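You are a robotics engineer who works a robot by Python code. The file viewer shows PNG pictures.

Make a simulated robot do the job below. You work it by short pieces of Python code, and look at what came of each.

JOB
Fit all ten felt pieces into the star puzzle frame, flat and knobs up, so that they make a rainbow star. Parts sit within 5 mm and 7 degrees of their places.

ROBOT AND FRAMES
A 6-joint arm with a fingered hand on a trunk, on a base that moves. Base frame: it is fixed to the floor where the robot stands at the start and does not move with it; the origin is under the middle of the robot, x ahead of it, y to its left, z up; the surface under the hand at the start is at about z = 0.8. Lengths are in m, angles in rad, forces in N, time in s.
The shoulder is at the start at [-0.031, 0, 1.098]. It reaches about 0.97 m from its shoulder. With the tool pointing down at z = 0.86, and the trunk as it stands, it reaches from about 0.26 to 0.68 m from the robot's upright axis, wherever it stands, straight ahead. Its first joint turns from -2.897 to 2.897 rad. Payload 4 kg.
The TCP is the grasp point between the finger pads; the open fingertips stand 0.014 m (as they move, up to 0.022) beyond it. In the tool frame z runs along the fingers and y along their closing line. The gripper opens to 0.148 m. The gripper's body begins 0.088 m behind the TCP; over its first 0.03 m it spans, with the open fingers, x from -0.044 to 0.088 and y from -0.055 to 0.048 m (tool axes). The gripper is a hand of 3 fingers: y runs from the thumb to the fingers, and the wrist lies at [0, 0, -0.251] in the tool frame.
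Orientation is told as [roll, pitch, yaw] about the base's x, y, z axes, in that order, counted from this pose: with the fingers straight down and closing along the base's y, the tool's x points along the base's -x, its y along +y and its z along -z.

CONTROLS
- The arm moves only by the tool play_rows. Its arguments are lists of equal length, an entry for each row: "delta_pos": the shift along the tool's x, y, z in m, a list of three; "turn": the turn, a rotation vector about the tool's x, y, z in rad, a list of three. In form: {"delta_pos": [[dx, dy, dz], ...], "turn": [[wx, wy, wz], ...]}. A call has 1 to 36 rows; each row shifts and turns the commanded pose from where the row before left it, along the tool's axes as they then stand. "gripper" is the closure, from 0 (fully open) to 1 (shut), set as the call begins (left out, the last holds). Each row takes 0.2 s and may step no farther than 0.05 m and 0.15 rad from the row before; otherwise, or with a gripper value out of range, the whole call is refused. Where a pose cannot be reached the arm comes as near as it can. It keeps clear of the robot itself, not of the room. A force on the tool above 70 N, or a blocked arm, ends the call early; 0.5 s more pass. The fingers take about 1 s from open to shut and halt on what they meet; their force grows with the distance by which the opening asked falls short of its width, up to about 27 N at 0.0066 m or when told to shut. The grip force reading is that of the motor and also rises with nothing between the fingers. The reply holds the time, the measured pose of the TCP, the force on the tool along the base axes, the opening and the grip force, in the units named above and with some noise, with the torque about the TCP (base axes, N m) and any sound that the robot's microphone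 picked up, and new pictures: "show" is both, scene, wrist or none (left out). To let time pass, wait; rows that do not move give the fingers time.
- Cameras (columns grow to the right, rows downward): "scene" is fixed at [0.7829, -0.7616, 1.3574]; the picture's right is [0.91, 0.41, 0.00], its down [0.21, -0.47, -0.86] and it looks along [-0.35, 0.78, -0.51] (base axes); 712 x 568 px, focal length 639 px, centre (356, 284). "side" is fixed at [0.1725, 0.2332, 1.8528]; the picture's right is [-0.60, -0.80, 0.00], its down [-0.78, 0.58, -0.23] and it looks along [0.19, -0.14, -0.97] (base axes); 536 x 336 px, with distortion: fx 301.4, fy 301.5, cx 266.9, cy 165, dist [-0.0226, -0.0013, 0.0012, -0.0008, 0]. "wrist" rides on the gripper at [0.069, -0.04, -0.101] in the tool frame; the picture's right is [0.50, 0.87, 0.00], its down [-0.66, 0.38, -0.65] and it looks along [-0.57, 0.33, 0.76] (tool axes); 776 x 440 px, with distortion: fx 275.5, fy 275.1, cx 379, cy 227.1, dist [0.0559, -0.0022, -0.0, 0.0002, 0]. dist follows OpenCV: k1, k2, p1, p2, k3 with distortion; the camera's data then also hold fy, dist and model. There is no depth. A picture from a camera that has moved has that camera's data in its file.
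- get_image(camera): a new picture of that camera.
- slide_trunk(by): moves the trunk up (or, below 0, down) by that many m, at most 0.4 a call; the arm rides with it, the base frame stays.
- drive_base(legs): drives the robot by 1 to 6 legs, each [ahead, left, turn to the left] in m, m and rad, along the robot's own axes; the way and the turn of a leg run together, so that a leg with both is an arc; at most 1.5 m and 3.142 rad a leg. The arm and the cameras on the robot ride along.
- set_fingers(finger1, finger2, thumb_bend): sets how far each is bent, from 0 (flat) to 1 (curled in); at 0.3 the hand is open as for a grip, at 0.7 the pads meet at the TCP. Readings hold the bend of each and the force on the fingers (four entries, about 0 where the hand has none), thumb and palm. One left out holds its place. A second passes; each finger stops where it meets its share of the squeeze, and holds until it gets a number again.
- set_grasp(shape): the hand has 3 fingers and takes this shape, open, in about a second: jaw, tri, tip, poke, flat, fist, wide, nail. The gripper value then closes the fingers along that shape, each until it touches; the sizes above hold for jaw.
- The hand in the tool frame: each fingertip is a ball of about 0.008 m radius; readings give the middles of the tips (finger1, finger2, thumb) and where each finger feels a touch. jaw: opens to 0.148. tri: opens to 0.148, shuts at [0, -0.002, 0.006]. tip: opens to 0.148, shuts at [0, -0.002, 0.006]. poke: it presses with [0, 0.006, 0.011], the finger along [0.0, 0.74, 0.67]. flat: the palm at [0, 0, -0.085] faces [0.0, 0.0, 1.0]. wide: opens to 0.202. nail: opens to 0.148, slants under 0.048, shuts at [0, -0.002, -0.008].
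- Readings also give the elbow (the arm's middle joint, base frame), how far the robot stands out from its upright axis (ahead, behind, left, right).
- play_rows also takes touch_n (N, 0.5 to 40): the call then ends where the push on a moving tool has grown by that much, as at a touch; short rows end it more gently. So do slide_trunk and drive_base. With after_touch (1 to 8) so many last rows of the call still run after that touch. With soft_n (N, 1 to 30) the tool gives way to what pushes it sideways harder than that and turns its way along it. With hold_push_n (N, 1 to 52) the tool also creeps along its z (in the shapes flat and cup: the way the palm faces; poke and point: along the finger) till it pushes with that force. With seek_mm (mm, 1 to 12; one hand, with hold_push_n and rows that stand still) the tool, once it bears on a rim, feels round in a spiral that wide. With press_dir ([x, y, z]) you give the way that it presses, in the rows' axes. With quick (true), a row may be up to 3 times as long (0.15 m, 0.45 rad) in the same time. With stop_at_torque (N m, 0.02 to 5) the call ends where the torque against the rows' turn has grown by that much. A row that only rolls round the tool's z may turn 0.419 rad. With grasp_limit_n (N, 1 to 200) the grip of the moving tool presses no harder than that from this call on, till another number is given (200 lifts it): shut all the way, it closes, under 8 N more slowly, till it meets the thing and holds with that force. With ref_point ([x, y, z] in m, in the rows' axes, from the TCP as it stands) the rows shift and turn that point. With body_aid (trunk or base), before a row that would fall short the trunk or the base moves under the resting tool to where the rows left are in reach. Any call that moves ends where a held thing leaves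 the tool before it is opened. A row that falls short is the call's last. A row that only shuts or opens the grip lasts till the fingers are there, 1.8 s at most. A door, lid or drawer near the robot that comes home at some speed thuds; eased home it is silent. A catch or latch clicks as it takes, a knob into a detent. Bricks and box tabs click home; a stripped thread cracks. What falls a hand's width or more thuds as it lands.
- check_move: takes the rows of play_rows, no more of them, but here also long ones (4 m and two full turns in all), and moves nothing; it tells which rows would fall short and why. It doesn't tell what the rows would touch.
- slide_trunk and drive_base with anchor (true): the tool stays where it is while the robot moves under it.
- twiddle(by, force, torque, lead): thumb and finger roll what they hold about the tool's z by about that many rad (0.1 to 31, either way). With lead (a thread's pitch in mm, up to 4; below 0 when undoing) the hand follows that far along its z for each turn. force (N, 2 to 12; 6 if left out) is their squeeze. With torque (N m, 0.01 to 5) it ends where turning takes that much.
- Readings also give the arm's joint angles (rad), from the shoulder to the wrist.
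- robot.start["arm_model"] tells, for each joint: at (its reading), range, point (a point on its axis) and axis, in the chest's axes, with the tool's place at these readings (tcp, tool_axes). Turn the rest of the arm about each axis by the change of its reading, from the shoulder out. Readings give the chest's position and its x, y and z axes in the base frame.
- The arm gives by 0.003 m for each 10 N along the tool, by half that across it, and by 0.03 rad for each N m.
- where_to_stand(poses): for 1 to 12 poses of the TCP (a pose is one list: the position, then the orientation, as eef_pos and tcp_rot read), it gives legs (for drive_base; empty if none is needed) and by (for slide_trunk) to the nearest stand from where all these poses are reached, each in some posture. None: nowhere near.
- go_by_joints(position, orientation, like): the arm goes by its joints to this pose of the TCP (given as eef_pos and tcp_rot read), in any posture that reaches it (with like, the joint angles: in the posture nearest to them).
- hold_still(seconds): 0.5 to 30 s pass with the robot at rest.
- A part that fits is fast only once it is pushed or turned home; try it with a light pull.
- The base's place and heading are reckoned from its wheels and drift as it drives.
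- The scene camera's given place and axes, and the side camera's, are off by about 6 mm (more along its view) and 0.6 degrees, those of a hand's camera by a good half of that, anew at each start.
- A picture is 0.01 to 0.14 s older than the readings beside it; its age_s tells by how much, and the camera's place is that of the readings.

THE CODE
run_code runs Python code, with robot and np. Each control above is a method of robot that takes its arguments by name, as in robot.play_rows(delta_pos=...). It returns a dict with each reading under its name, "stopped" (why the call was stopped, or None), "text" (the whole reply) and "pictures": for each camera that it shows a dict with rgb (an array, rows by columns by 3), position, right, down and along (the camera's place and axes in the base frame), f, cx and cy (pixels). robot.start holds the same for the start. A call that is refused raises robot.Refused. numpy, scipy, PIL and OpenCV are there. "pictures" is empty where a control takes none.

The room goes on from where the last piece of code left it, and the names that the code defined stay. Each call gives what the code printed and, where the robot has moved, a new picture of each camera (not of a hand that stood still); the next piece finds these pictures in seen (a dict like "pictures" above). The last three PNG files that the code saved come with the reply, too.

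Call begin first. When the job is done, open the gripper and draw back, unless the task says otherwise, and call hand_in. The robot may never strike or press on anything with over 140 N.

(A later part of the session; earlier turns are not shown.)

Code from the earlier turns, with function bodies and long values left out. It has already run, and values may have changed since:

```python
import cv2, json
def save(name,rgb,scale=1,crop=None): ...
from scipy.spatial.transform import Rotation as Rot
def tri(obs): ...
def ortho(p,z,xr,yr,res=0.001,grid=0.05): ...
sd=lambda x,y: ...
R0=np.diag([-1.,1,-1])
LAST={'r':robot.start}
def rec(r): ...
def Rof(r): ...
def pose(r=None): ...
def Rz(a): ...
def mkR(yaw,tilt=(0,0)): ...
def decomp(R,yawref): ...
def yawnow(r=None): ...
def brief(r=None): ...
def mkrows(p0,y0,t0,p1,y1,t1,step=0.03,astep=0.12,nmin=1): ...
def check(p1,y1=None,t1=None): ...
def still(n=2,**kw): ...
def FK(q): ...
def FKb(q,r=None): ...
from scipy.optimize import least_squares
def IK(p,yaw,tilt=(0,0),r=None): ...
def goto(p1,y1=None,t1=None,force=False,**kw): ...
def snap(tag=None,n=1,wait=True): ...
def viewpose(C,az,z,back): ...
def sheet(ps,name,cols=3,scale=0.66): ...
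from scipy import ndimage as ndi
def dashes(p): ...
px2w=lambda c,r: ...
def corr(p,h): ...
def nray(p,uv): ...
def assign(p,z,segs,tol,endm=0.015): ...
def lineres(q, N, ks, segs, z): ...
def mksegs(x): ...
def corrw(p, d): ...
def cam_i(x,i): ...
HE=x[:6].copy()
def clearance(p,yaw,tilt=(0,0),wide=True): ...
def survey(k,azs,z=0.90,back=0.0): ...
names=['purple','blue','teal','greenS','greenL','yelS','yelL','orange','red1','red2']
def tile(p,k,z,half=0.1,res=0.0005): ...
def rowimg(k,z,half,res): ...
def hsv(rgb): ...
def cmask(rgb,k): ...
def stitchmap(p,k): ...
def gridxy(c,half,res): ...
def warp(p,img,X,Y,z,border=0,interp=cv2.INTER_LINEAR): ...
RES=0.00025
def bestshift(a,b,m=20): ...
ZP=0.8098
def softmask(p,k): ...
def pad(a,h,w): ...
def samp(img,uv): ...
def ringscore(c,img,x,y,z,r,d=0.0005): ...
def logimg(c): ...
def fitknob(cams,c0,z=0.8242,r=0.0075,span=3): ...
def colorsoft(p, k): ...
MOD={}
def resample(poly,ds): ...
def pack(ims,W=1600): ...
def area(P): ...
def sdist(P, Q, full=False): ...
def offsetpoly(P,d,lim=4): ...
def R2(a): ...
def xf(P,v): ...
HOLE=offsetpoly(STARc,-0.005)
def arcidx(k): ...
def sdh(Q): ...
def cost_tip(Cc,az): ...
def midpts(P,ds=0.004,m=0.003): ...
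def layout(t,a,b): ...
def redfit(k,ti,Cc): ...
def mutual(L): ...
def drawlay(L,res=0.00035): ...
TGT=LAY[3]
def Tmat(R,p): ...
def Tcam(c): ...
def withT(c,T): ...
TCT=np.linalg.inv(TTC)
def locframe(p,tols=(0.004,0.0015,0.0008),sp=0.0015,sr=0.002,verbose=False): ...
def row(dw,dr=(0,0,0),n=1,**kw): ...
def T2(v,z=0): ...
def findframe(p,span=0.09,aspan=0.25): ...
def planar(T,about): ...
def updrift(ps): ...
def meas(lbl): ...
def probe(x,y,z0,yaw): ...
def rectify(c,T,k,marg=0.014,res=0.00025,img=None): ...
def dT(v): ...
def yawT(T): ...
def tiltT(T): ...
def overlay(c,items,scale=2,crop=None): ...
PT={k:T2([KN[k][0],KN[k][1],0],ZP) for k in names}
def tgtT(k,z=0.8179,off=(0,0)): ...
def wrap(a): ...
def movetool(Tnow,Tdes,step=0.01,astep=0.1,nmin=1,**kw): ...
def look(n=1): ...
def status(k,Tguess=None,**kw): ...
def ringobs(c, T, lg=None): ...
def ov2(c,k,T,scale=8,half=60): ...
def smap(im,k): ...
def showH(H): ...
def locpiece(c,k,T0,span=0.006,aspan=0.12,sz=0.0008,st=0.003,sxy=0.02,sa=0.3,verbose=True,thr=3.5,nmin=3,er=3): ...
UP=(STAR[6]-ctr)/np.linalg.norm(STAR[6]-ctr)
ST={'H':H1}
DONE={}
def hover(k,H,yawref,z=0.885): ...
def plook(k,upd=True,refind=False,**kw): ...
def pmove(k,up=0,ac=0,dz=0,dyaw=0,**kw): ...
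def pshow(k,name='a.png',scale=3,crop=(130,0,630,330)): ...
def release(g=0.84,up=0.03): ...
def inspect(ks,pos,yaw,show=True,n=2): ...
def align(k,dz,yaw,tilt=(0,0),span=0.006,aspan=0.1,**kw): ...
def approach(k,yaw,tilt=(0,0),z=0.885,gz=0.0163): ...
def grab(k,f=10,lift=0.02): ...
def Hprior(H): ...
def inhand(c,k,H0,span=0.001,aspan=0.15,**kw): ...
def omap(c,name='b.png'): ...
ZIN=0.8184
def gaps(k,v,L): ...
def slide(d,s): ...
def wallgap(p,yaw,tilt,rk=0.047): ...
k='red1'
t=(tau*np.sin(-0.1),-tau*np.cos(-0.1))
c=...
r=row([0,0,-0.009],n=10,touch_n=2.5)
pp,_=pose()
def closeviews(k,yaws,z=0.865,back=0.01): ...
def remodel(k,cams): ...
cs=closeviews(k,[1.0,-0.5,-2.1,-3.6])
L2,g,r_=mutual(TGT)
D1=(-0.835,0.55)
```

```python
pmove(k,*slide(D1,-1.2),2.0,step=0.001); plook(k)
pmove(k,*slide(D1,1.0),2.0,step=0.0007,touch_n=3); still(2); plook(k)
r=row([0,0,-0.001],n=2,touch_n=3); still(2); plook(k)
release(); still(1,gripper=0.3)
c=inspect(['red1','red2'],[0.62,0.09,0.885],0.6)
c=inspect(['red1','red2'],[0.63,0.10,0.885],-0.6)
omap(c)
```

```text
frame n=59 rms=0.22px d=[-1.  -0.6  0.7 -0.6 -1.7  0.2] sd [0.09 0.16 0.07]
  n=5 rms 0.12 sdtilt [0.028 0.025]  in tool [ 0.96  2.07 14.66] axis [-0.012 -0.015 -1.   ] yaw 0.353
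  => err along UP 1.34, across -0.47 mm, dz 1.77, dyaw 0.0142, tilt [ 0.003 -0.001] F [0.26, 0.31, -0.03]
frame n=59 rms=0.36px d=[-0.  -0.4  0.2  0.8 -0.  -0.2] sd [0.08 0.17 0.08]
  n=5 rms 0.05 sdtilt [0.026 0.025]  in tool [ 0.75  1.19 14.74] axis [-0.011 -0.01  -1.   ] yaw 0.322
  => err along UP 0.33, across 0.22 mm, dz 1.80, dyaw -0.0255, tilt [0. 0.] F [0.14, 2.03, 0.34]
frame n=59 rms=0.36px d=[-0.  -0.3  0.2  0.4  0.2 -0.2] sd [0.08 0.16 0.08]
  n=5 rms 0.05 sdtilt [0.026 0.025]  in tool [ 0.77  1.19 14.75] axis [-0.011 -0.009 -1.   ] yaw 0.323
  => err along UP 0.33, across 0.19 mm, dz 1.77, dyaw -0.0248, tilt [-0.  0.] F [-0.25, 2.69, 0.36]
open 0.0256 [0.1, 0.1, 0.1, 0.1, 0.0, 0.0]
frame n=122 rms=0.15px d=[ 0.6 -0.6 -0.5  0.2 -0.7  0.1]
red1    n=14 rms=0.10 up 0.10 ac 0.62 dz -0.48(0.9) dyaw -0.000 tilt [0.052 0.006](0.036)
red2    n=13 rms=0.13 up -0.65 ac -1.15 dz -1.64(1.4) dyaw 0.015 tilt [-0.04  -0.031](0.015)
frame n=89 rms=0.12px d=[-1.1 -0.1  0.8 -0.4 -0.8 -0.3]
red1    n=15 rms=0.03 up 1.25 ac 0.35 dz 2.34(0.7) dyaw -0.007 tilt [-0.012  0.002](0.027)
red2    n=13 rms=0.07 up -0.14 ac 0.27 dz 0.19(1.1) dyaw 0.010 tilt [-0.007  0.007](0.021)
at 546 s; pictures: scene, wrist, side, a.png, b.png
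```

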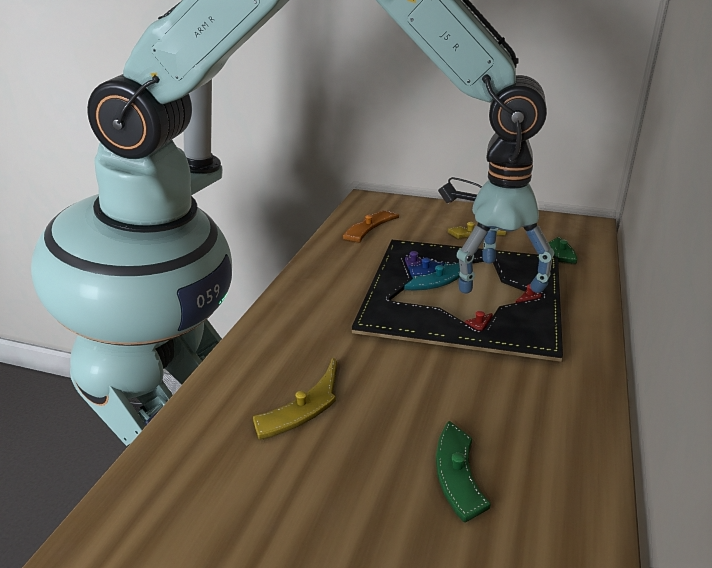

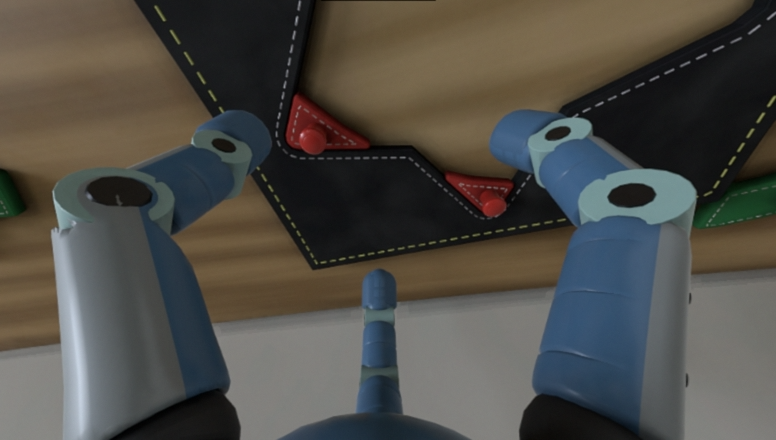

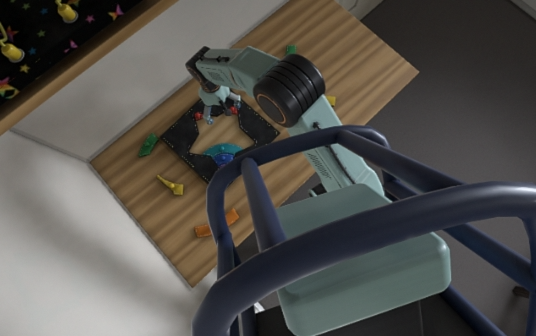

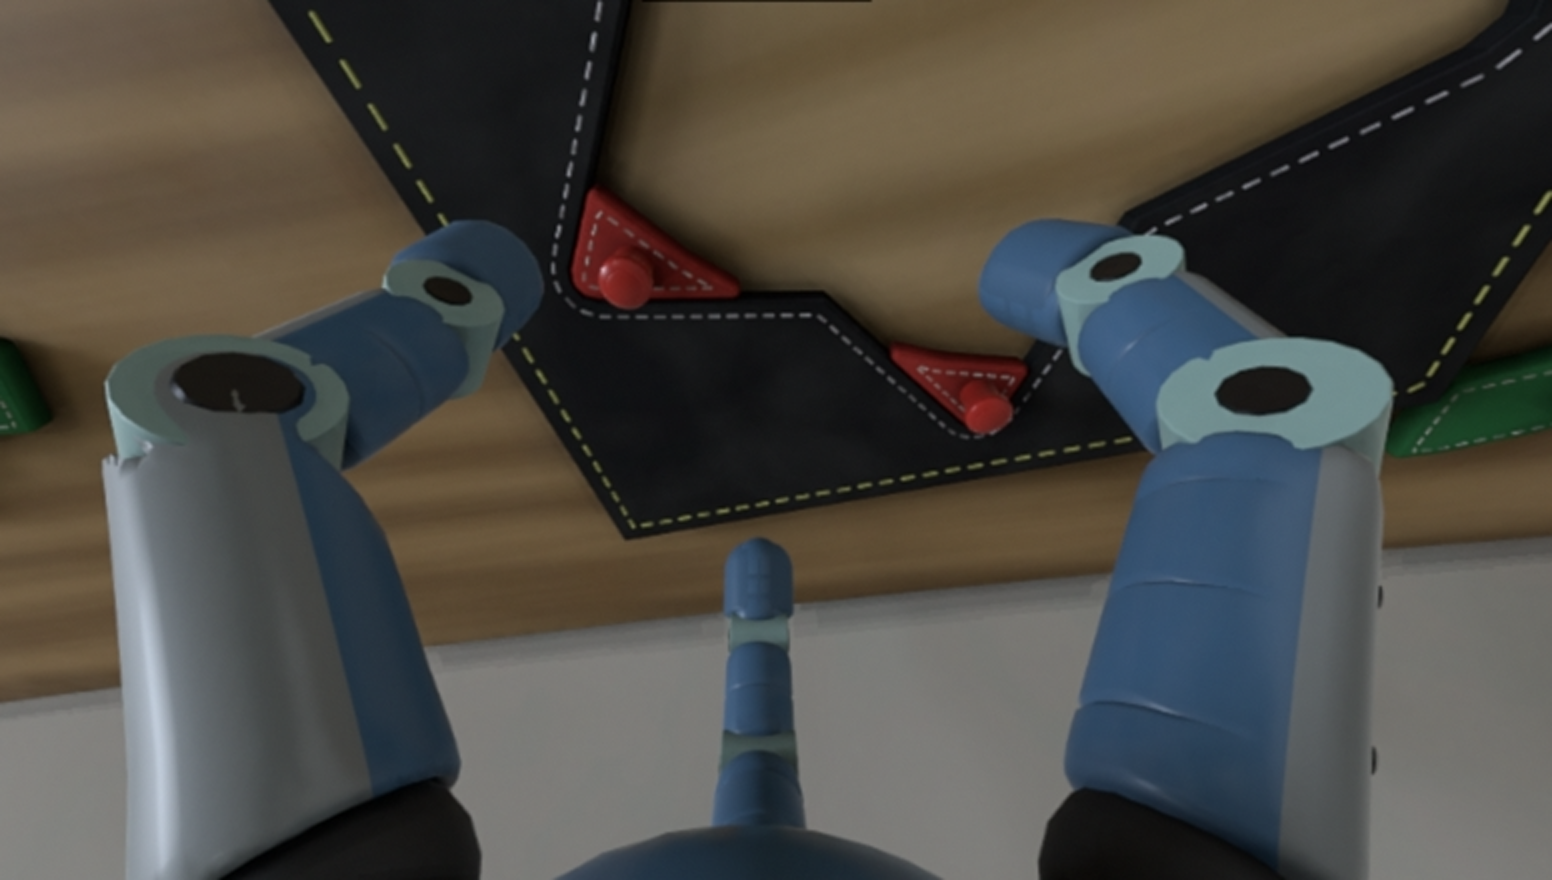

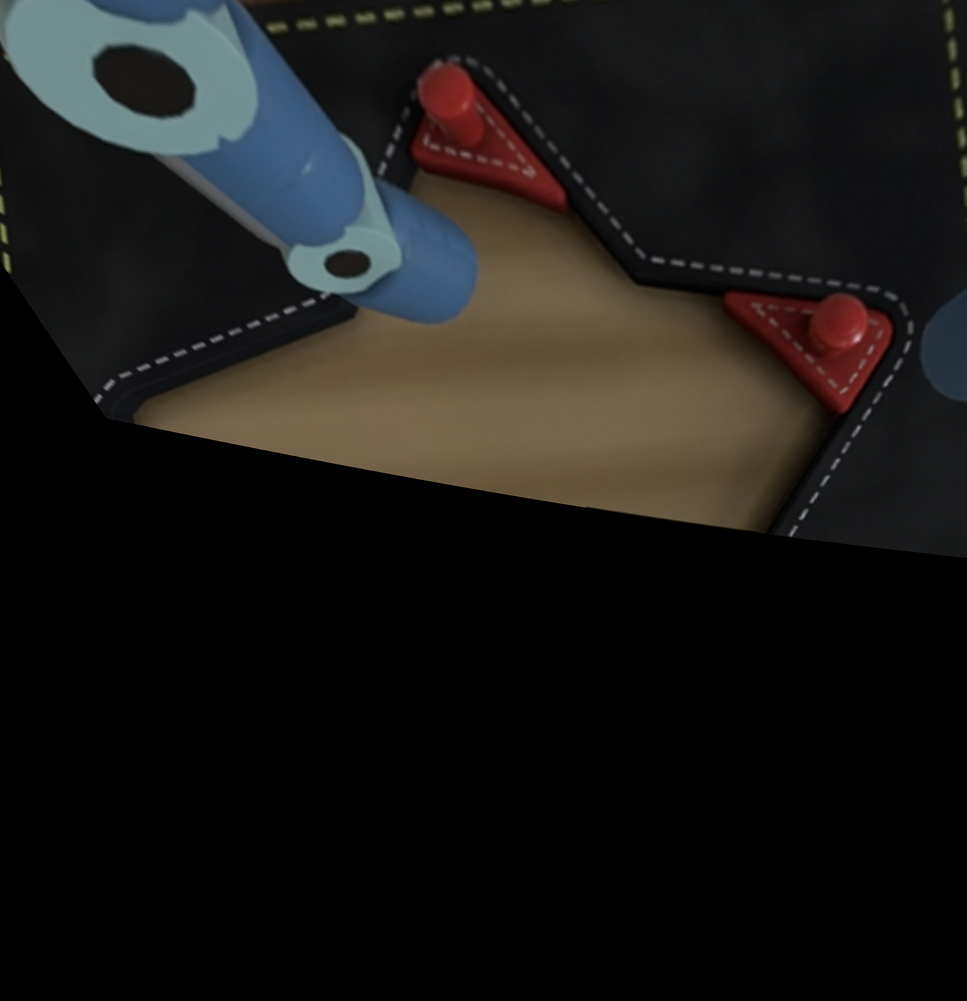

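```python
def dashrays(c,k,T,win=0.0011,thr=3.5):
    m=MOD[k]; D=m['dash']; res=0.00025
    im,hi=rectify(c,T,k,0.008); S,ok=smap(im,k); ob=[];ix=[]; w_=int(win/res); ok=cv2.erode(ok.astype(np.uint8),np.ones((3,3)))
    Ti=np.linalg.inv(T); o=Ti[:3,:3]@c['position']+Ti[:3,3]; hid=np.zeros(len(D),bool)
    for z in np.arange(0,0.0171,0.002): hid|=np.linalg.norm(D+(o[:2]-D)*z/o[2],axis=1)<(0.0085 if z>0.011 else 0.006)
    for n_,d in enumerate(D):
        if hid[n_]: continue
        i=int(round((hi[0]-d[0])/res)); j=int(round((hi[1]-d[1])/res)); sub=S[i-w_:i+w_+1,j-w_:j+w_+1]; a,b=np.unravel_index(sub.argmax(),sub.shape); i+=a-w_; j+=b-w_
        if S[i,j]<thr or not ok[i,j] or S[i,j]<S[i-2:i+3,j-2:j+3].max()*0.9: continue
        yy,xx=np.mgrid[i-8:i+9,j-8:j+9]; w=np.maximum(S[i-8:i+9,j-8:j+9]-0.5*S[i,j],0)*(np.hypot(yy-i,xx-j)<8.5)
        ob.append([hi[0]-res*(w*yy).sum()/w.sum(),hi[1]-res*(w*xx).sum()/w.sum(),0]); ix.append(n_)
    return np.array(ob).reshape(-1,3)@T[:3,:3].T+T[:3,3]-c['position'],ix
def multi(k,cams):
    m=MOD[k]; D=m['dash']; T0=T2(TGT[k],ZIN); O=[]
    import io,contextlib
    for c in cams:
        with contextlib.redirect_stdout(io.StringIO()): T,info=locpiece(c,k,T0,0.003,0.06,sz=0.003,st=0.05,verbose=False)
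        if T is None or info['n']<7 or info['rms']>0.2: continue
        W,ix=dashrays(c,k,T); O.append((c['position'],W,ix))
    if not O: print(k,'not seen'); return
    def f(v):
        Ti=np.linalg.inv(T0@dT(v)); r=[]
        for cp,W,ix in O:
            o=Ti[:3,:3]@cp+Ti[:3,3]; d=W@Ti[:3,:3].T; e=(o+d*(-o[2]/d[:,2])[:,None])[:,:2]-D[ix]; tn=m['tan'][ix]
            r+=[(e[:,0]*tn[:,1]-e[:,1]*tn[:,0])/0.00015,(e*tn).sum(1)/0.0004]
        return np.concatenate(r+[v[2:3]/0.005,v[3:5]/0.1])
    o=least_squares(f,np.zeros(6),loss='soft_l1',f_scale=1.5,x_scale=[.001,.001,.001,.01,.01,.01]); T=T0@dT(o.x); sd=np.sqrt(np.diag(np.linalg.inv(o.jac.T@o.jac)))
    e=T[:2,3]-TGT[k][:2]; zz=(np.c_[m['outl'],0*m['outl'][:,0]]@T[:3,:3].T+T[:3,3])[:,2]-ZIN
    print('%-7s views %d n=%3d up %5.2f ac %5.2f dz %5.2f(%.2f) dyaw %6.3f tilt %s(%.3f) edge z %.1f..%.1f'%(k,len(O),sum(len(a[2]) for a in O),e@UP*1e3,np.cross(UP,e)*1e3,(T[2,3]-ZIN)*1e3,sd[2]*1e3,wrap(yawT(T)-TGT[k][2]),np.round(tiltT(T),3),sd[3:5].max(),zz.min()*1e3,zz.max()*1e3))
    DONE[k]=T; return T
def tour(poses,g=0.15):
    cs=[]
    for q,y in poses:
        goto(q,y,(0,0),quiet=True,astep=0.14,gripper=g); still(1); cs.append(locframe(look(2),verbose=True))
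    return cs
cs=tour([([0.62,0.13,0.895],1.0),([0.62,0.12,0.895],-0.5),([0.64,0.12,0.895],-2.0),([0.62,0.12,0.895],-3.5)])
for n_ in ('red1','red2','teal','blue','purple'): multi(n_,cs)
k='orange'
goto([0.45,0.28,0.90],-2.2,(0,0),gripper=0.8)
approach(k,-1.87); grab(k); c=corr(LAST['p'],HE); save('b.png',overlay(c,[(k,Tcam(c)@TCT@ST['H'],(255,255,255))],2))
```

```text
frame n=112 rms=0.16px d=[ 0.2 -1.2  0.5  0.2 -2.  -0.4]
frame n=104 rms=0.15px d=[-0.2 -0.7 -0.2 -0.2 -1.2  1. ]
frame n=98 rms=0.14px d=[ 0.8 -0.6 -0.1 -0.4 -1.7  0.2]
frame n=105 rms=0.17px d=[-0.2  0.2  0.2  1.  -1.3 -0.7]
red1    views 4 n= 47 up  0.12 ac  0.44 dz -0.17(0.09) dyaw -0.009 tilt [-0.021  0.008](0.012) edge z -1.0..0.2
red2    views 4 n= 50 up -0.43 ac -0.37 dz -0.45(0.10) dyaw  0.014 tilt [ 0.    -0.012](0.011) edge z -0.7..-0.2
teal    views 3 n=106 up  0.61 ac -0.23 dz -0.40(0.06) dyaw  0.001 tilt [0.001 0.003](0.002) edge z -0.5..-0.3
blue not seen
purple not seen
t 561.9 pos [0.4485, 0.2811, 0.8993] yaw -2.198 tilt [0.007 0.001] F [-0.5, 0.5, 0.1] w 0.03 gf 0.1 q [-0.663, 0.41, 0.0, 1.951, -0.147, 0.658, 1.398] 
  n 52 piece [314.  343.  809.3] 0.002 tool-piece [ 0.4 -1.  77. ] tool tilt [-0.    -0.001]
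  n 49 piece [313.5 343.7 809.9] -0.000 tool-piece [ 1.8  0.3 40.3] tool tilt [-0.     0.001]
  n 45 piece [312.8 344.3 809.7] -0.001 tool-piece [-0.8 -0.4 23.9] tool tilt [ 0.001 -0.001]
  in tool [-0.67  0.58 16.56] axis [ 0.003  0.001 -1.   ] yaw 1.869
  n 44 piece [314.5 344.4 810.1] 0.000 tool-piece [ 0.4  0.9 16.6] tool tilt [ 0.    -0.001]
  in tool [-0.07  1.36 15.6 ] axis [ 0.001  0.001 -1.   ] yaw 1.870
closed 0.0197 5.9 [2.5, 2.3, 0.0, 0.0, 2.4, 0.0]
firm 0.0189 9.8 [6.0, 5.7, 0.0, 0.0, 5.9, 0.0] [0.06, 0.27, -0.03]
  n=37 rms 0.08 sdtilt [0.004 0.007]  in tool [-0.34 -0.98 15.41] axis [ 0.001 -0.01  -1.   ] yaw 1.874
lifted 0.0189 9.9 [5.9, 5.7, 0.0, 0.1, 5.8, 0.1]
  n=40 rms 0.09 sdtilt [0.002 0.005]  in tool [-0.36 -1.02 15.41] axis [-0.007  0.016 -1.   ] yaw 1.873
at 575 s; pictures: scene, wrist, side, b.png
```

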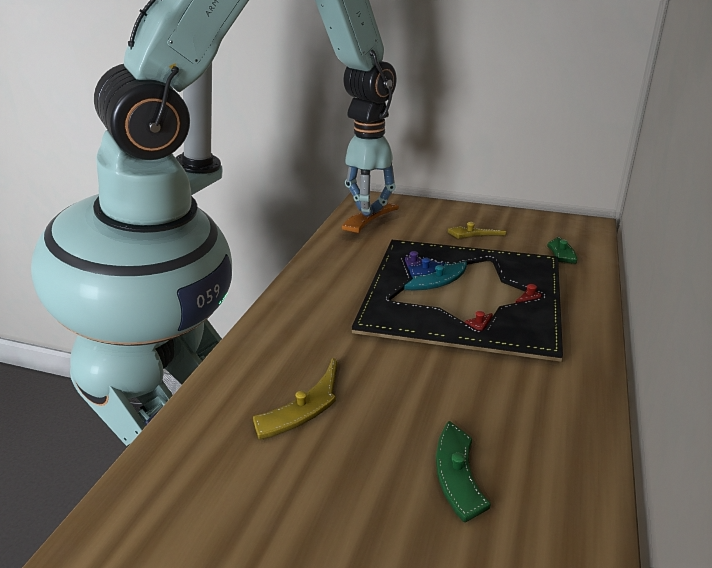

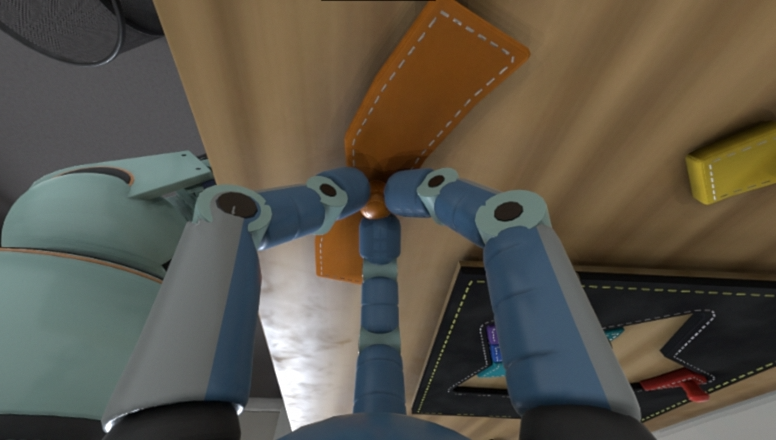

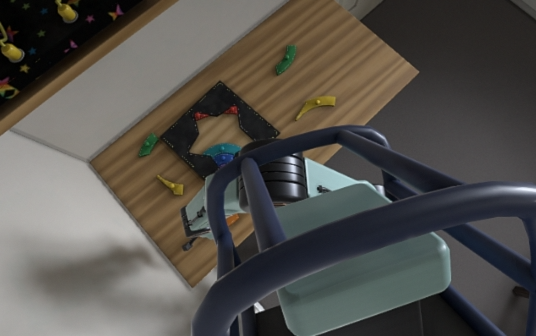

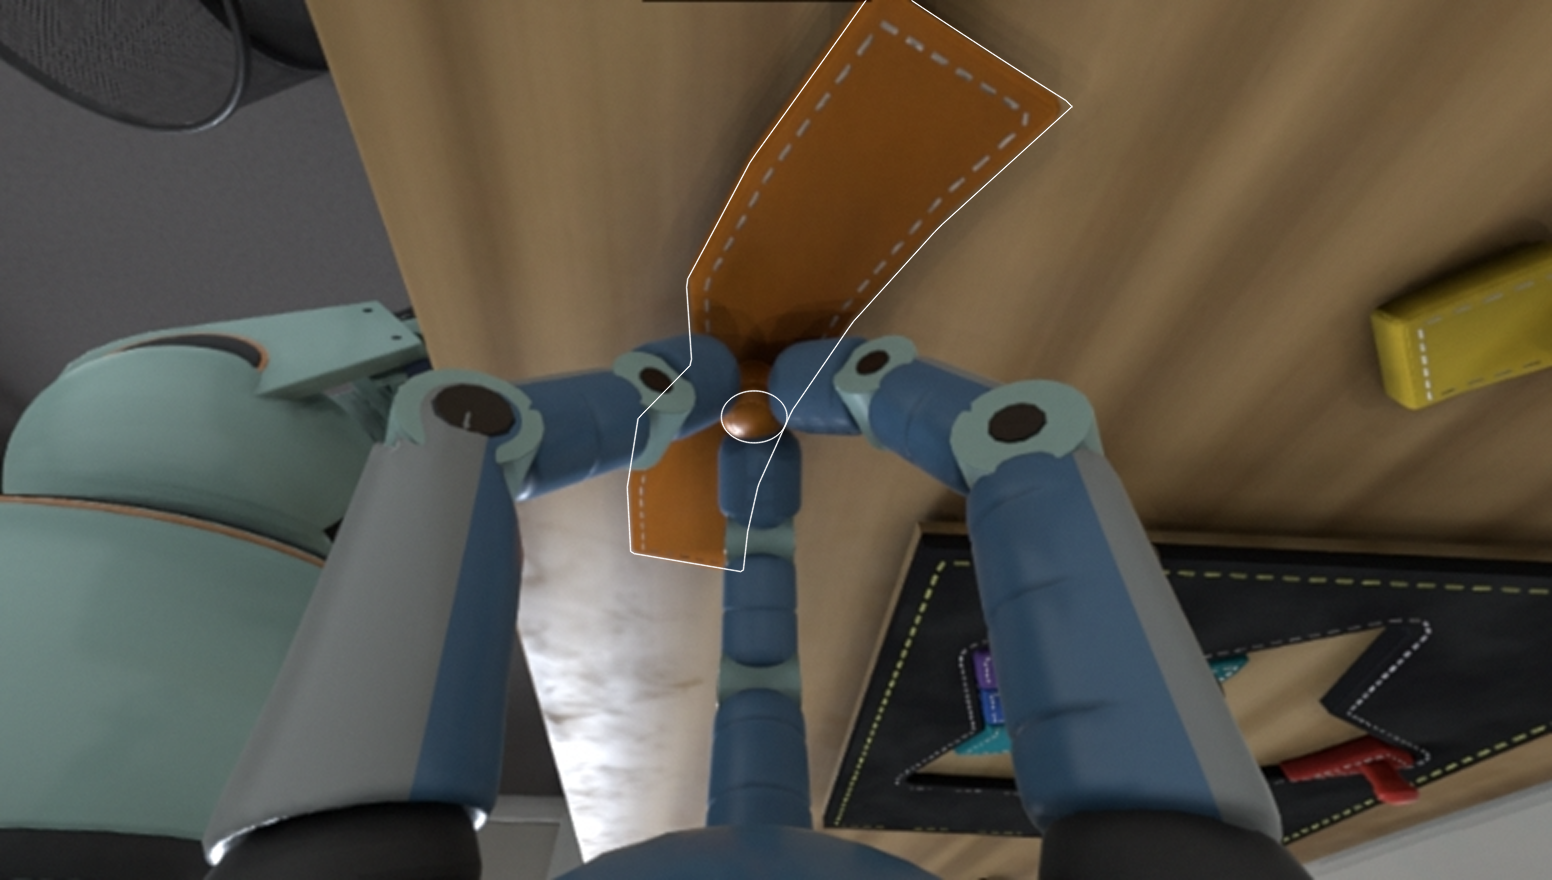

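```python
print(LAST['r']['fingertips'],LAST['r'].get('touch'))
ZIN=0.8181
def clear(k,T=None,cf=0.55,cp=0.7,verbose=True):
    T=ST['T'] if T is None else T
    Q=midpts(MOD[k]['st'],0.002,0.002); Qw=(np.c_[Q,0*Q[:,0]-0.008]@T[:3,:3].T+T[:3,3])[:,:2]; Qn=xf(Q,TGT[k]); out={}
    d0,ei=sdist(HOLE,Qn,True); g=(-sdist(HOLE,Qw)+d0)*1e3+cf
    for e in np.unique(ei):
        m=(ei==e)&(-d0<0.0058)
        if m.sum()>1: out['w%d'%e]=g[m].min()
    for j,Tj in DONE.items():
        if j==k: continue
        dn=sdist(xf(MOD[j]['st'],TGT[j]),Qn); m=dn<0.0093
        if m.sum()>1: out[j]=((sdist(xf(MOD[j]['st'],np.r_[Tj[:2,3],yawT(Tj)]),Qw[m])-dn[m])*1e3+cp).min()
    zz=(np.c_[MOD[k]['outl'],0*MOD[k]['outl'][:,0]]@T[:3,:3].T+T[:3,3])[:,2]-ZIN
    if verbose: print('  gaps',{a:round(float(b),2) for a,b in out.items()},'edge z %.1f..%.1f'%(zz.min()*1e3,zz.max()*1e3))
    return out
import io,contextlib
def qlook(k,**kw):
    with contextlib.redirect_stdout(io.StringIO()) as f: T=plook(k,**kw)
    L=f.getvalue().strip().split('\n'); print(L[0][:24],L[1][:8],L[-1]); return T
def servo(k,up,ac,dz,dyaw=0,need=0.3,tries=8):
    for i in range(tries):
        pmove(k,up,ac,dz,dyaw,step=0.003); T=qlook(k); g=clear(k)
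        if min(g.values())>need and abs((T[2,3]-ZIN)*1e3-dz)<1.2 and np.linalg.norm(tiltT(T))<0.012: return True
    return False
goto([0.36,0.31,0.885],None,None,step=0.015,quiet=True)
hover(k,ST['H'],1.06)
plook(k,refind=True,span=0.001,aspan=0.06); pmove(k,1.5,0,25); plook(k); 
print(servo(k,1.5,0.1,11.5)); pshow(k,scale=2,crop=None)
```

```text
[[0.0089, 0.0063, 0.0038], [-0.0097, 0.0062, 0.0019], [0.0, -0.0137, 0.0043]] [[0.0042, 0.0034, 0.0032], [-0.0047, 0.0029, 0.0035], [0.0003, -0.008, 0.0038]]
t 582.5 pos [0.6183, 0.1283, 0.8846] yaw 0.983 tilt [-0.     0.004] F [0.9, 1.2, -0.7] w 0.0172 gf 10.0 q [-0.241, 0.595, 0.0, 1.595, -0.049, 0.806, -2.283] 
findframe [ 0.  0. -0.] 112 144
frame n=107 rms=0.09px d=[-0.4 -0.5  0.1 -0.5 -0.1  1.2] sd [0.1  0.08 0.06]
  n=42 rms 0.09 sdtilt [0.002 0.005]  in tool [-0.31 -1.55 16.08] axis [-0.002  0.027 -1.   ] yaw 1.856
  => err along UP -0.12, across -0.60 mm, dz 50.16, dyaw -0.0194, tilt [-0.019 -0.018] F [-0.36, 0.4, -0.18]
frame n=100 rms=0.13px d=[ 0.1  0.   0.8 -0.5  1.1  0.8] sd [0.08 0.07 0.05]
  n=15 rms 0.26 sdtilt [0.006 0.009]  in tool [-0.04 -0.08 13.84] axis [-0.036  0.033 -0.999] yaw 1.836
  => err along UP 3.14, across 0.23 mm, dz 27.87, dyaw -0.0165, tilt [-0.034  0.013] F [0.21, 0.13, -0.98]
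frame n=95 rms=0.14px d=   n=13 r   => err along UP 0.98, across 0.39 mm, dz 11.36, dyaw -0.0031, tilt [0.027 0.054] F [0.25, -0.16, -0.37]
  gaps {'w6': 0.08, 'w7': 2.11, 'w8': 1.75, 'w9': 0.75, 'red2': 2.45, 'red1': 2.06} edge z 9.8..13.4
frame n=101 rms=0.21px d   n=16 r   => err along UP 2.25, across 0.67 mm, dz 10.20, dyaw -0.0009, tilt [-0.008 -0.046] F [0.09, -0.08, -0.3]
  gaps {'w6': 0.0, 'w7': 2.52, 'w8': 2.18, 'w9': 0.81, 'red2': 3.05, 'red1': 2.29} edge z 7.7..12.0
frame n=98 rms=0.13px d=   n=15 r   => err along UP 0.35, across -0.14 mm, dz 14.15, dyaw 0.0062, tilt [0.029 0.069] F [-0.66, 0.08, -0.74]
  gaps {'w6': 0.49, 'w7': 1.3, 'w8': 1.54, 'w9': 0.28, 'red2': 2.43, 'red1': 1.11} edge z 12.2..17.0
frame n=95 rms=0.13px d=   n=13 r   => err along UP 2.52, across 0.19 mm, dz 10.60, dyaw 0.0141, tilt [-0.007 -0.033] F [-0.27, -0.18, -0.43]
  gaps {'w6': 0.18, 'w7': 2.37, 'w8': 2.78, 'w9': 0.15, 'red2': 4.21, 'red1': 1.83} edge z 8.9..11.8
frame n=94 rms=0.12px d=   n=13 r   => err along UP 1.35, across -0.57 mm, dz 11.86, dyaw 0.0038, tilt [0.006 0.006] F [-0.24, 0.77, -0.41]
  gaps {'w6': 1.06, 'w7': 1.53, 'w8': 2.12, 'w9': -0.28, 'red2': 2.52, 'red1': 1.89} edge z 11.6..12.3
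frame n=96 rms=0.15px d=   n=14 r   => err along UP 1.38, across 0.65 mm, dz 12.05, dyaw -0.0029, tilt [-0.008  0.009] F [-0.15, 0.04, -0.06]
  gaps {'w6': -0.22, 'w7': 2.16, 'w8': 1.58, 'w9': 1.07, 'red2': 2.49, 'red1': 1.89} edge z 11.1..13.0
frame n=93 rms=0.18px d=   n=15 r   => err along UP 1.68, across -0.25 mm, dz 10.27, dyaw -0.0051, tilt [ 0.011 -0.012] F [-0.25, 0.35, -0.02]
  gaps {'w6': 0.89, 'w7': 1.95, 'w8': 2.11, 'w9': -0.09, 'red2': 2.23, 'red1': 2.59} edge z 9.0..11.6
frame n=92 rms=0.13px d=   n=13 r   => err along UP 1.73, across 0.46 mm, dz 11.50, dyaw 0.0032, tilt [-0.002  0.006] F [-0.22, -0.3, -0.2]
  gaps {'w6': -0.03, 'w7': 2.3, 'w8': 2.08, 'w9': 0.77, 'red2': 3.14, 'red1': 1.92} edge z 11.1..12.0
False
at 592 s; pictures: scene, wrist, side, a.png
```

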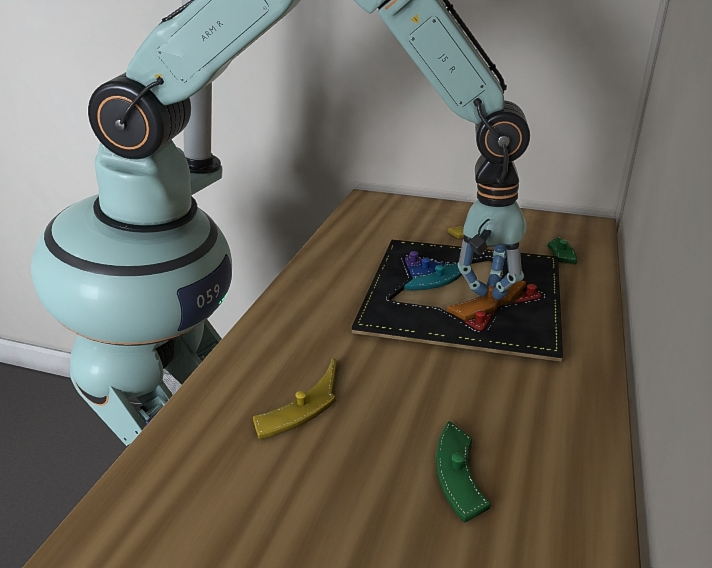

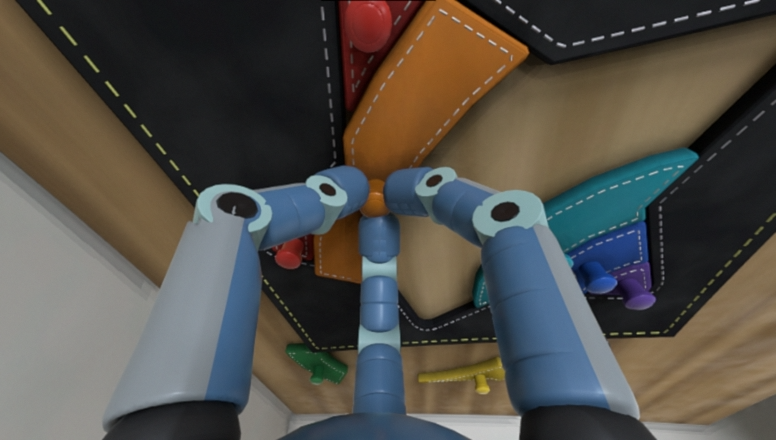

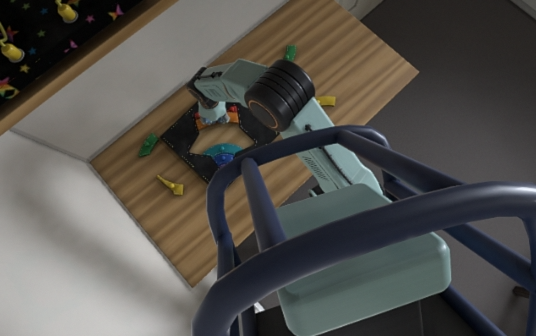

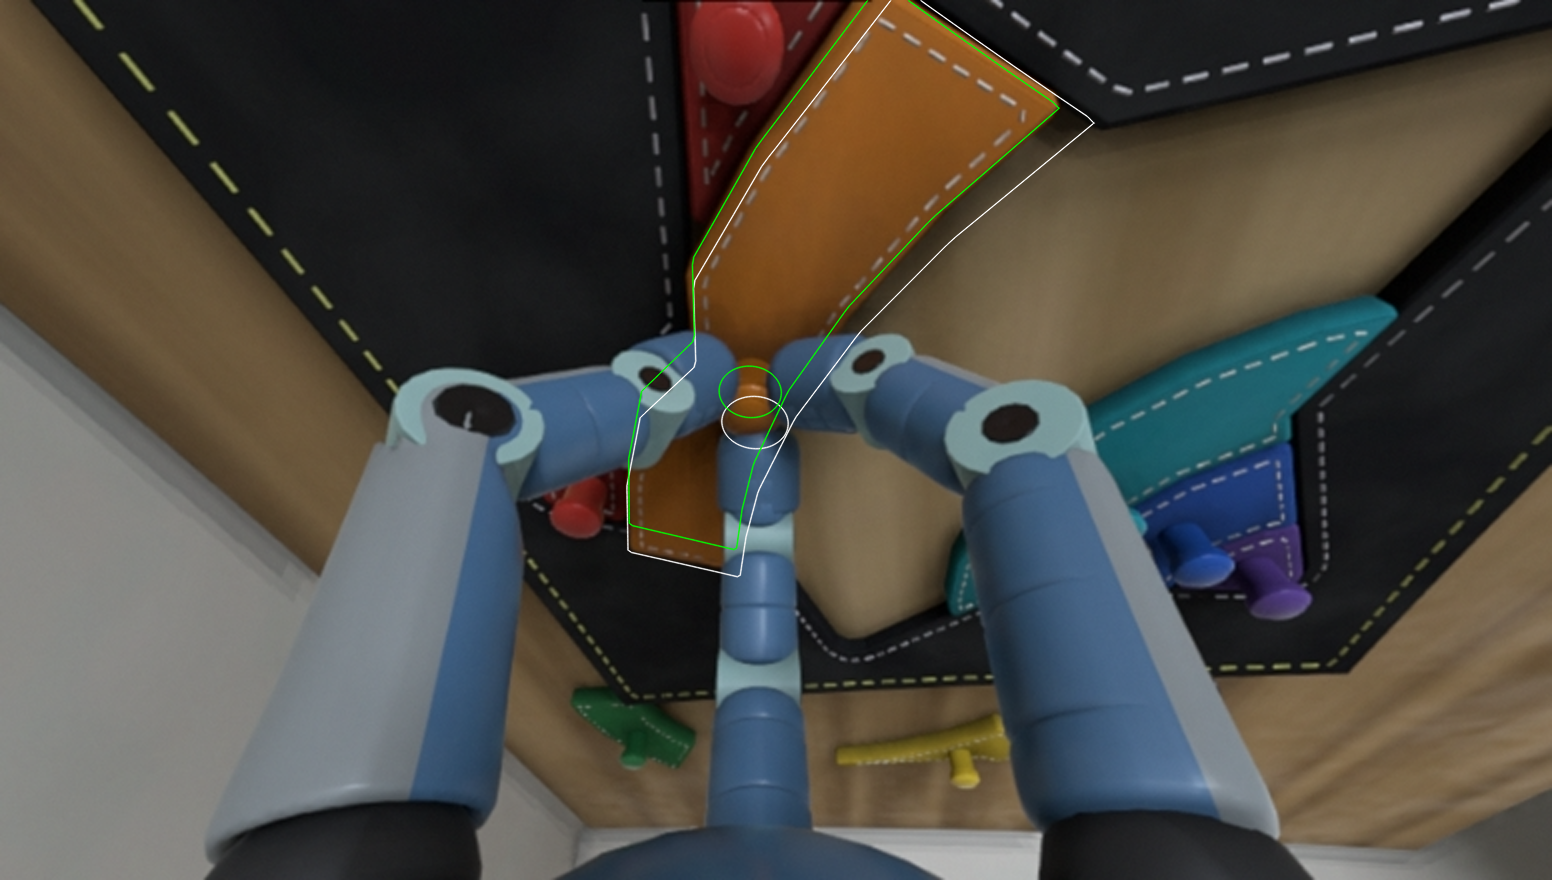

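```python
def refine(c,k,Tinit,Tprior,sz,st,sxy,nmin=2):
    m=MOD[k]; D=m['dash']; T=Tinit.copy(); Dv=np.linalg.inv(Tprior)@T; v=np.r_[Dv[:3,3],Rot.from_matrix(Dv[:3,:3]).as_rotvec()]
    for win in (0.0018,0.0013,0.0009):
        W,ix=dashrays(c,k,T,win)
        if len(ix)<nmin: return None,dict(n=len(ix),rms=9)
        tn=m['tan'][ix]
        def f(v):
            Ti=np.linalg.inv(Tprior@dT(v)); o=Ti[:3,:3]@c['position']+Ti[:3,3]; d=W@Ti[:3,:3].T; e=(o+d*(-o[2]/d[:,2])[:,None])[:,:2]-D[ix]
            return np.r_[(e[:,0]*tn[:,1]-e[:,1]*tn[:,0])/0.00012,(e*tn).sum(1)/0.0004,(dT(v)@[0,0,0.01,1])[:2]/sxy,v[2]/sz,v[3:5]/st]
        o=least_squares(f,v,loss='soft_l1',f_scale=1.5,x_scale=[.001,.001,.001,.01,.01,.01]); v=o.x; T=Tprior@dT(v)
    return T,dict(n=len(ix),rms=float(np.median(abs(o.fun[:len(ix)]))*0.12*1.48),sd=np.sqrt(np.diag(np.linalg.inv(o.jac.T@o.jac))))
def inhand(c,k,H0,span=0.001,aspan=0.15,**kw):
    Tt=Tcam(c)@TCT; Hp=Hprior(H0); Hp[2,3]=0.0152; cands=[Tt@H0]
    def run(Ti): return refine(c,k,Ti,Tt@Hp,0.001,0.04,0.0012)
    T,info=run(Tt@H0)
    if span>0 or T is None or info['rms']>0.13 or info['n']<0.8*ST.get('n',0):
        with contextlib.redirect_stdout(io.StringIO()): T1,_=locpiece(c,k,Tt@H0,0.0025,max(aspan,0.05),sz=0.002,st=0.05,verbose=False,nmin=2)
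        if T1 is not None:
            T1,i1=run(T1)
            if T1 is not None and (T is None or i1['n']-30*i1['rms']>info['n']-30*info['rms']): T,info=T1,i1
    if T is None: print('  not seen'); return None
    ST['n']=info['n']; H=np.linalg.inv(Tt)@T; print('  n=%d rms %.2f sdtilt %s'%(info['n'],info['rms'],np.round(info['sd'][3:5],3)),end=''); showH(H); return H
def qlook(k,**kw):
    with contextlib.redirect_stdout(io.StringIO()) as f: T=plook(k,**kw)
    L=f.getvalue().strip().split('\n'); print(L[0][:22],L[1][:15],L[-1]); return T
ST['H']=Tmat(R0.T@Rz(1.856),[-0.0003,-0.00155,0.016])
plook(k,span=0.002,aspan=0.05); clear(k); pshow(k,scale=2,crop=None)
```

```text
frame n=93 rms=0.17px d=[ 0.9 -0.7  0.3  0.   1.2 -1.4] sd [0.06 0.06 0.05]
  n=37 rms 0.10 sdtilt [0.002 0.005]  in tool [-0.26 -1.42 16.17] axis [ 0.013 -0.035 -0.999] yaw 1.872
  => err along UP 0.32, across 0.19 mm, dz 8.74, dyaw 0.0285, tilt [ 0.033 -0.016] F [0.28, 0.32, -0.01]
  gaps {'w6': 0.19, 'w7': 0.21, 'w8': 1.14, 'w9': 0.08, 'red2': 2.78, 'red1': -0.79} edge z 6.0..11.6
at 593 s; pictures: scene, wrist, side, a.png
```

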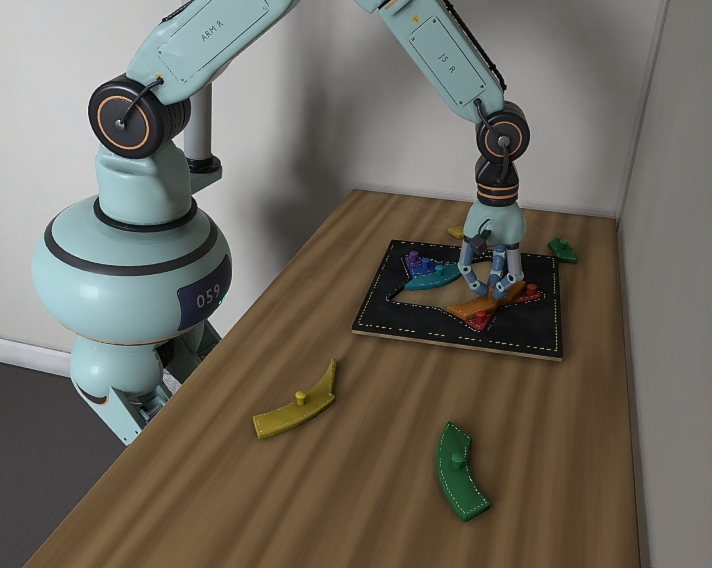

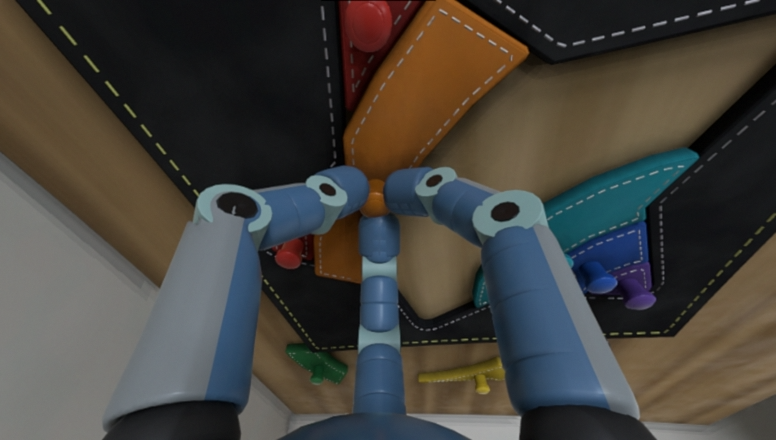

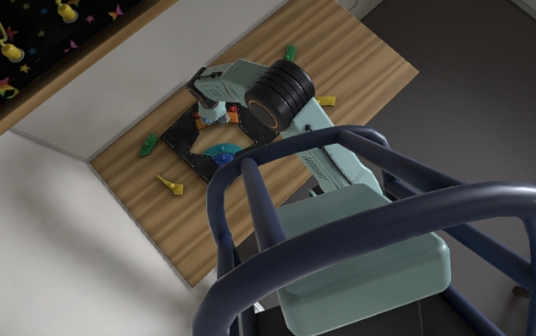

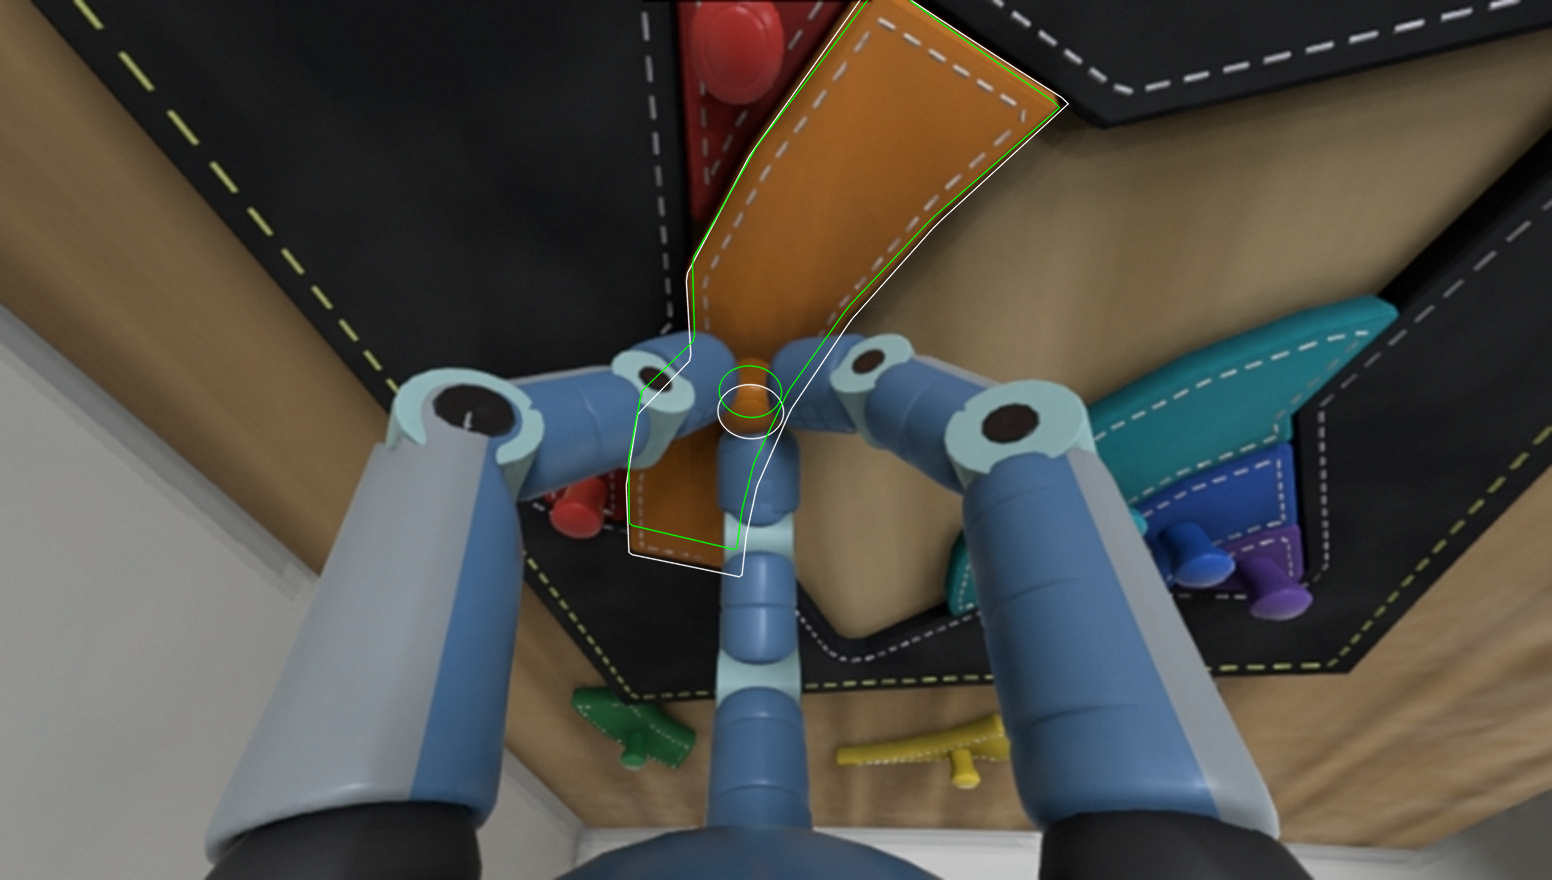

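```python
row([0,0,0.006],n=3); qlook(k); clear(k)
def servo(k,up,ac,dz,dyaw=0,need=0.3,tries=8,gain=0.7):
    for i in range(tries):
        T=ST['T']; e=T[:2,3]-TGT[k][:2]; g_=1 if i==0 else gain
        cu=np.array([e@UP*1e3,np.cross(UP,e)*1e3,(T[2,3]-ZIN)*1e3,wrap(yawT(T)-TGT[k][2])]); de=cu+g_*(np.array([up,ac,dz,dyaw])-cu)
        pmove(k,*de,step=0.003); T=qlook(k); g=clear(k)
        if min(g.values())>need and abs((T[2,3]-ZIN)*1e3-dz)<1.2 and np.linalg.norm(tiltT(T))<0.012: return True
    return False
print(servo(k,1.5,0.1,11.5)); pshow(k,scale=2,crop=None)
```

```text
frame n=101 rms=0.11px   n=41 rms 0.07   => err along UP -0.29, across 0.70 mm, dz 14.84, dyaw 0.0057, tilt [ 0.002 -0.039] F [0.02, 0.51, -0.51]
  gaps {'w6': -0.05, 'w7': 0.14, 'w8': -0.09, 'w9': 1.08, 'red2': 1.15, 'red1': -0.46} edge z 12.3..16.9
frame n=100 rms=0.17px   n=40 rms 0.06   => err along UP 0.82, across -0.20 mm, dz 11.64, dyaw -0.0044, tilt [0.002 0.003] F [-0.51, -0.85, -0.19]
  gaps {'w6': 0.71, 'w7': 1.28, 'w8': 1.31, 'w9': 0.2, 'red2': 1.57, 'red1': 1.73} edge z 11.6..11.7
frame n=95 rms=0.17px    n=38 rms 0.06   => err along UP 1.28, across 0.46 mm, dz 11.61, dyaw 0.0167, tilt [ 0.001 -0.   ] F [0.27, 0.13, -0.38]
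  gaps {'w6': -0.21, 'w7': 1.54, 'w8': 1.75, 'w9': 0.59, 'red2': 3.44, 'red1': 0.64} edge z 11.5..11.7
frame n=101 rms=0.16px   n=40 rms 0.06   => err along UP 1.57, across 0.04 mm, dz 11.27, dyaw 0.0018, tilt [0.005 0.003] F [-0.08, 0.29, 0.09]
  gaps {'w6': 0.47, 'w7': 2.0, 'w8': 2.09, 'w9': 0.33, 'red2': 2.76, 'red1': 2.01} edge z 11.0..11.6
True
at 597 s; pictures: scene, wrist, side, a.png
```

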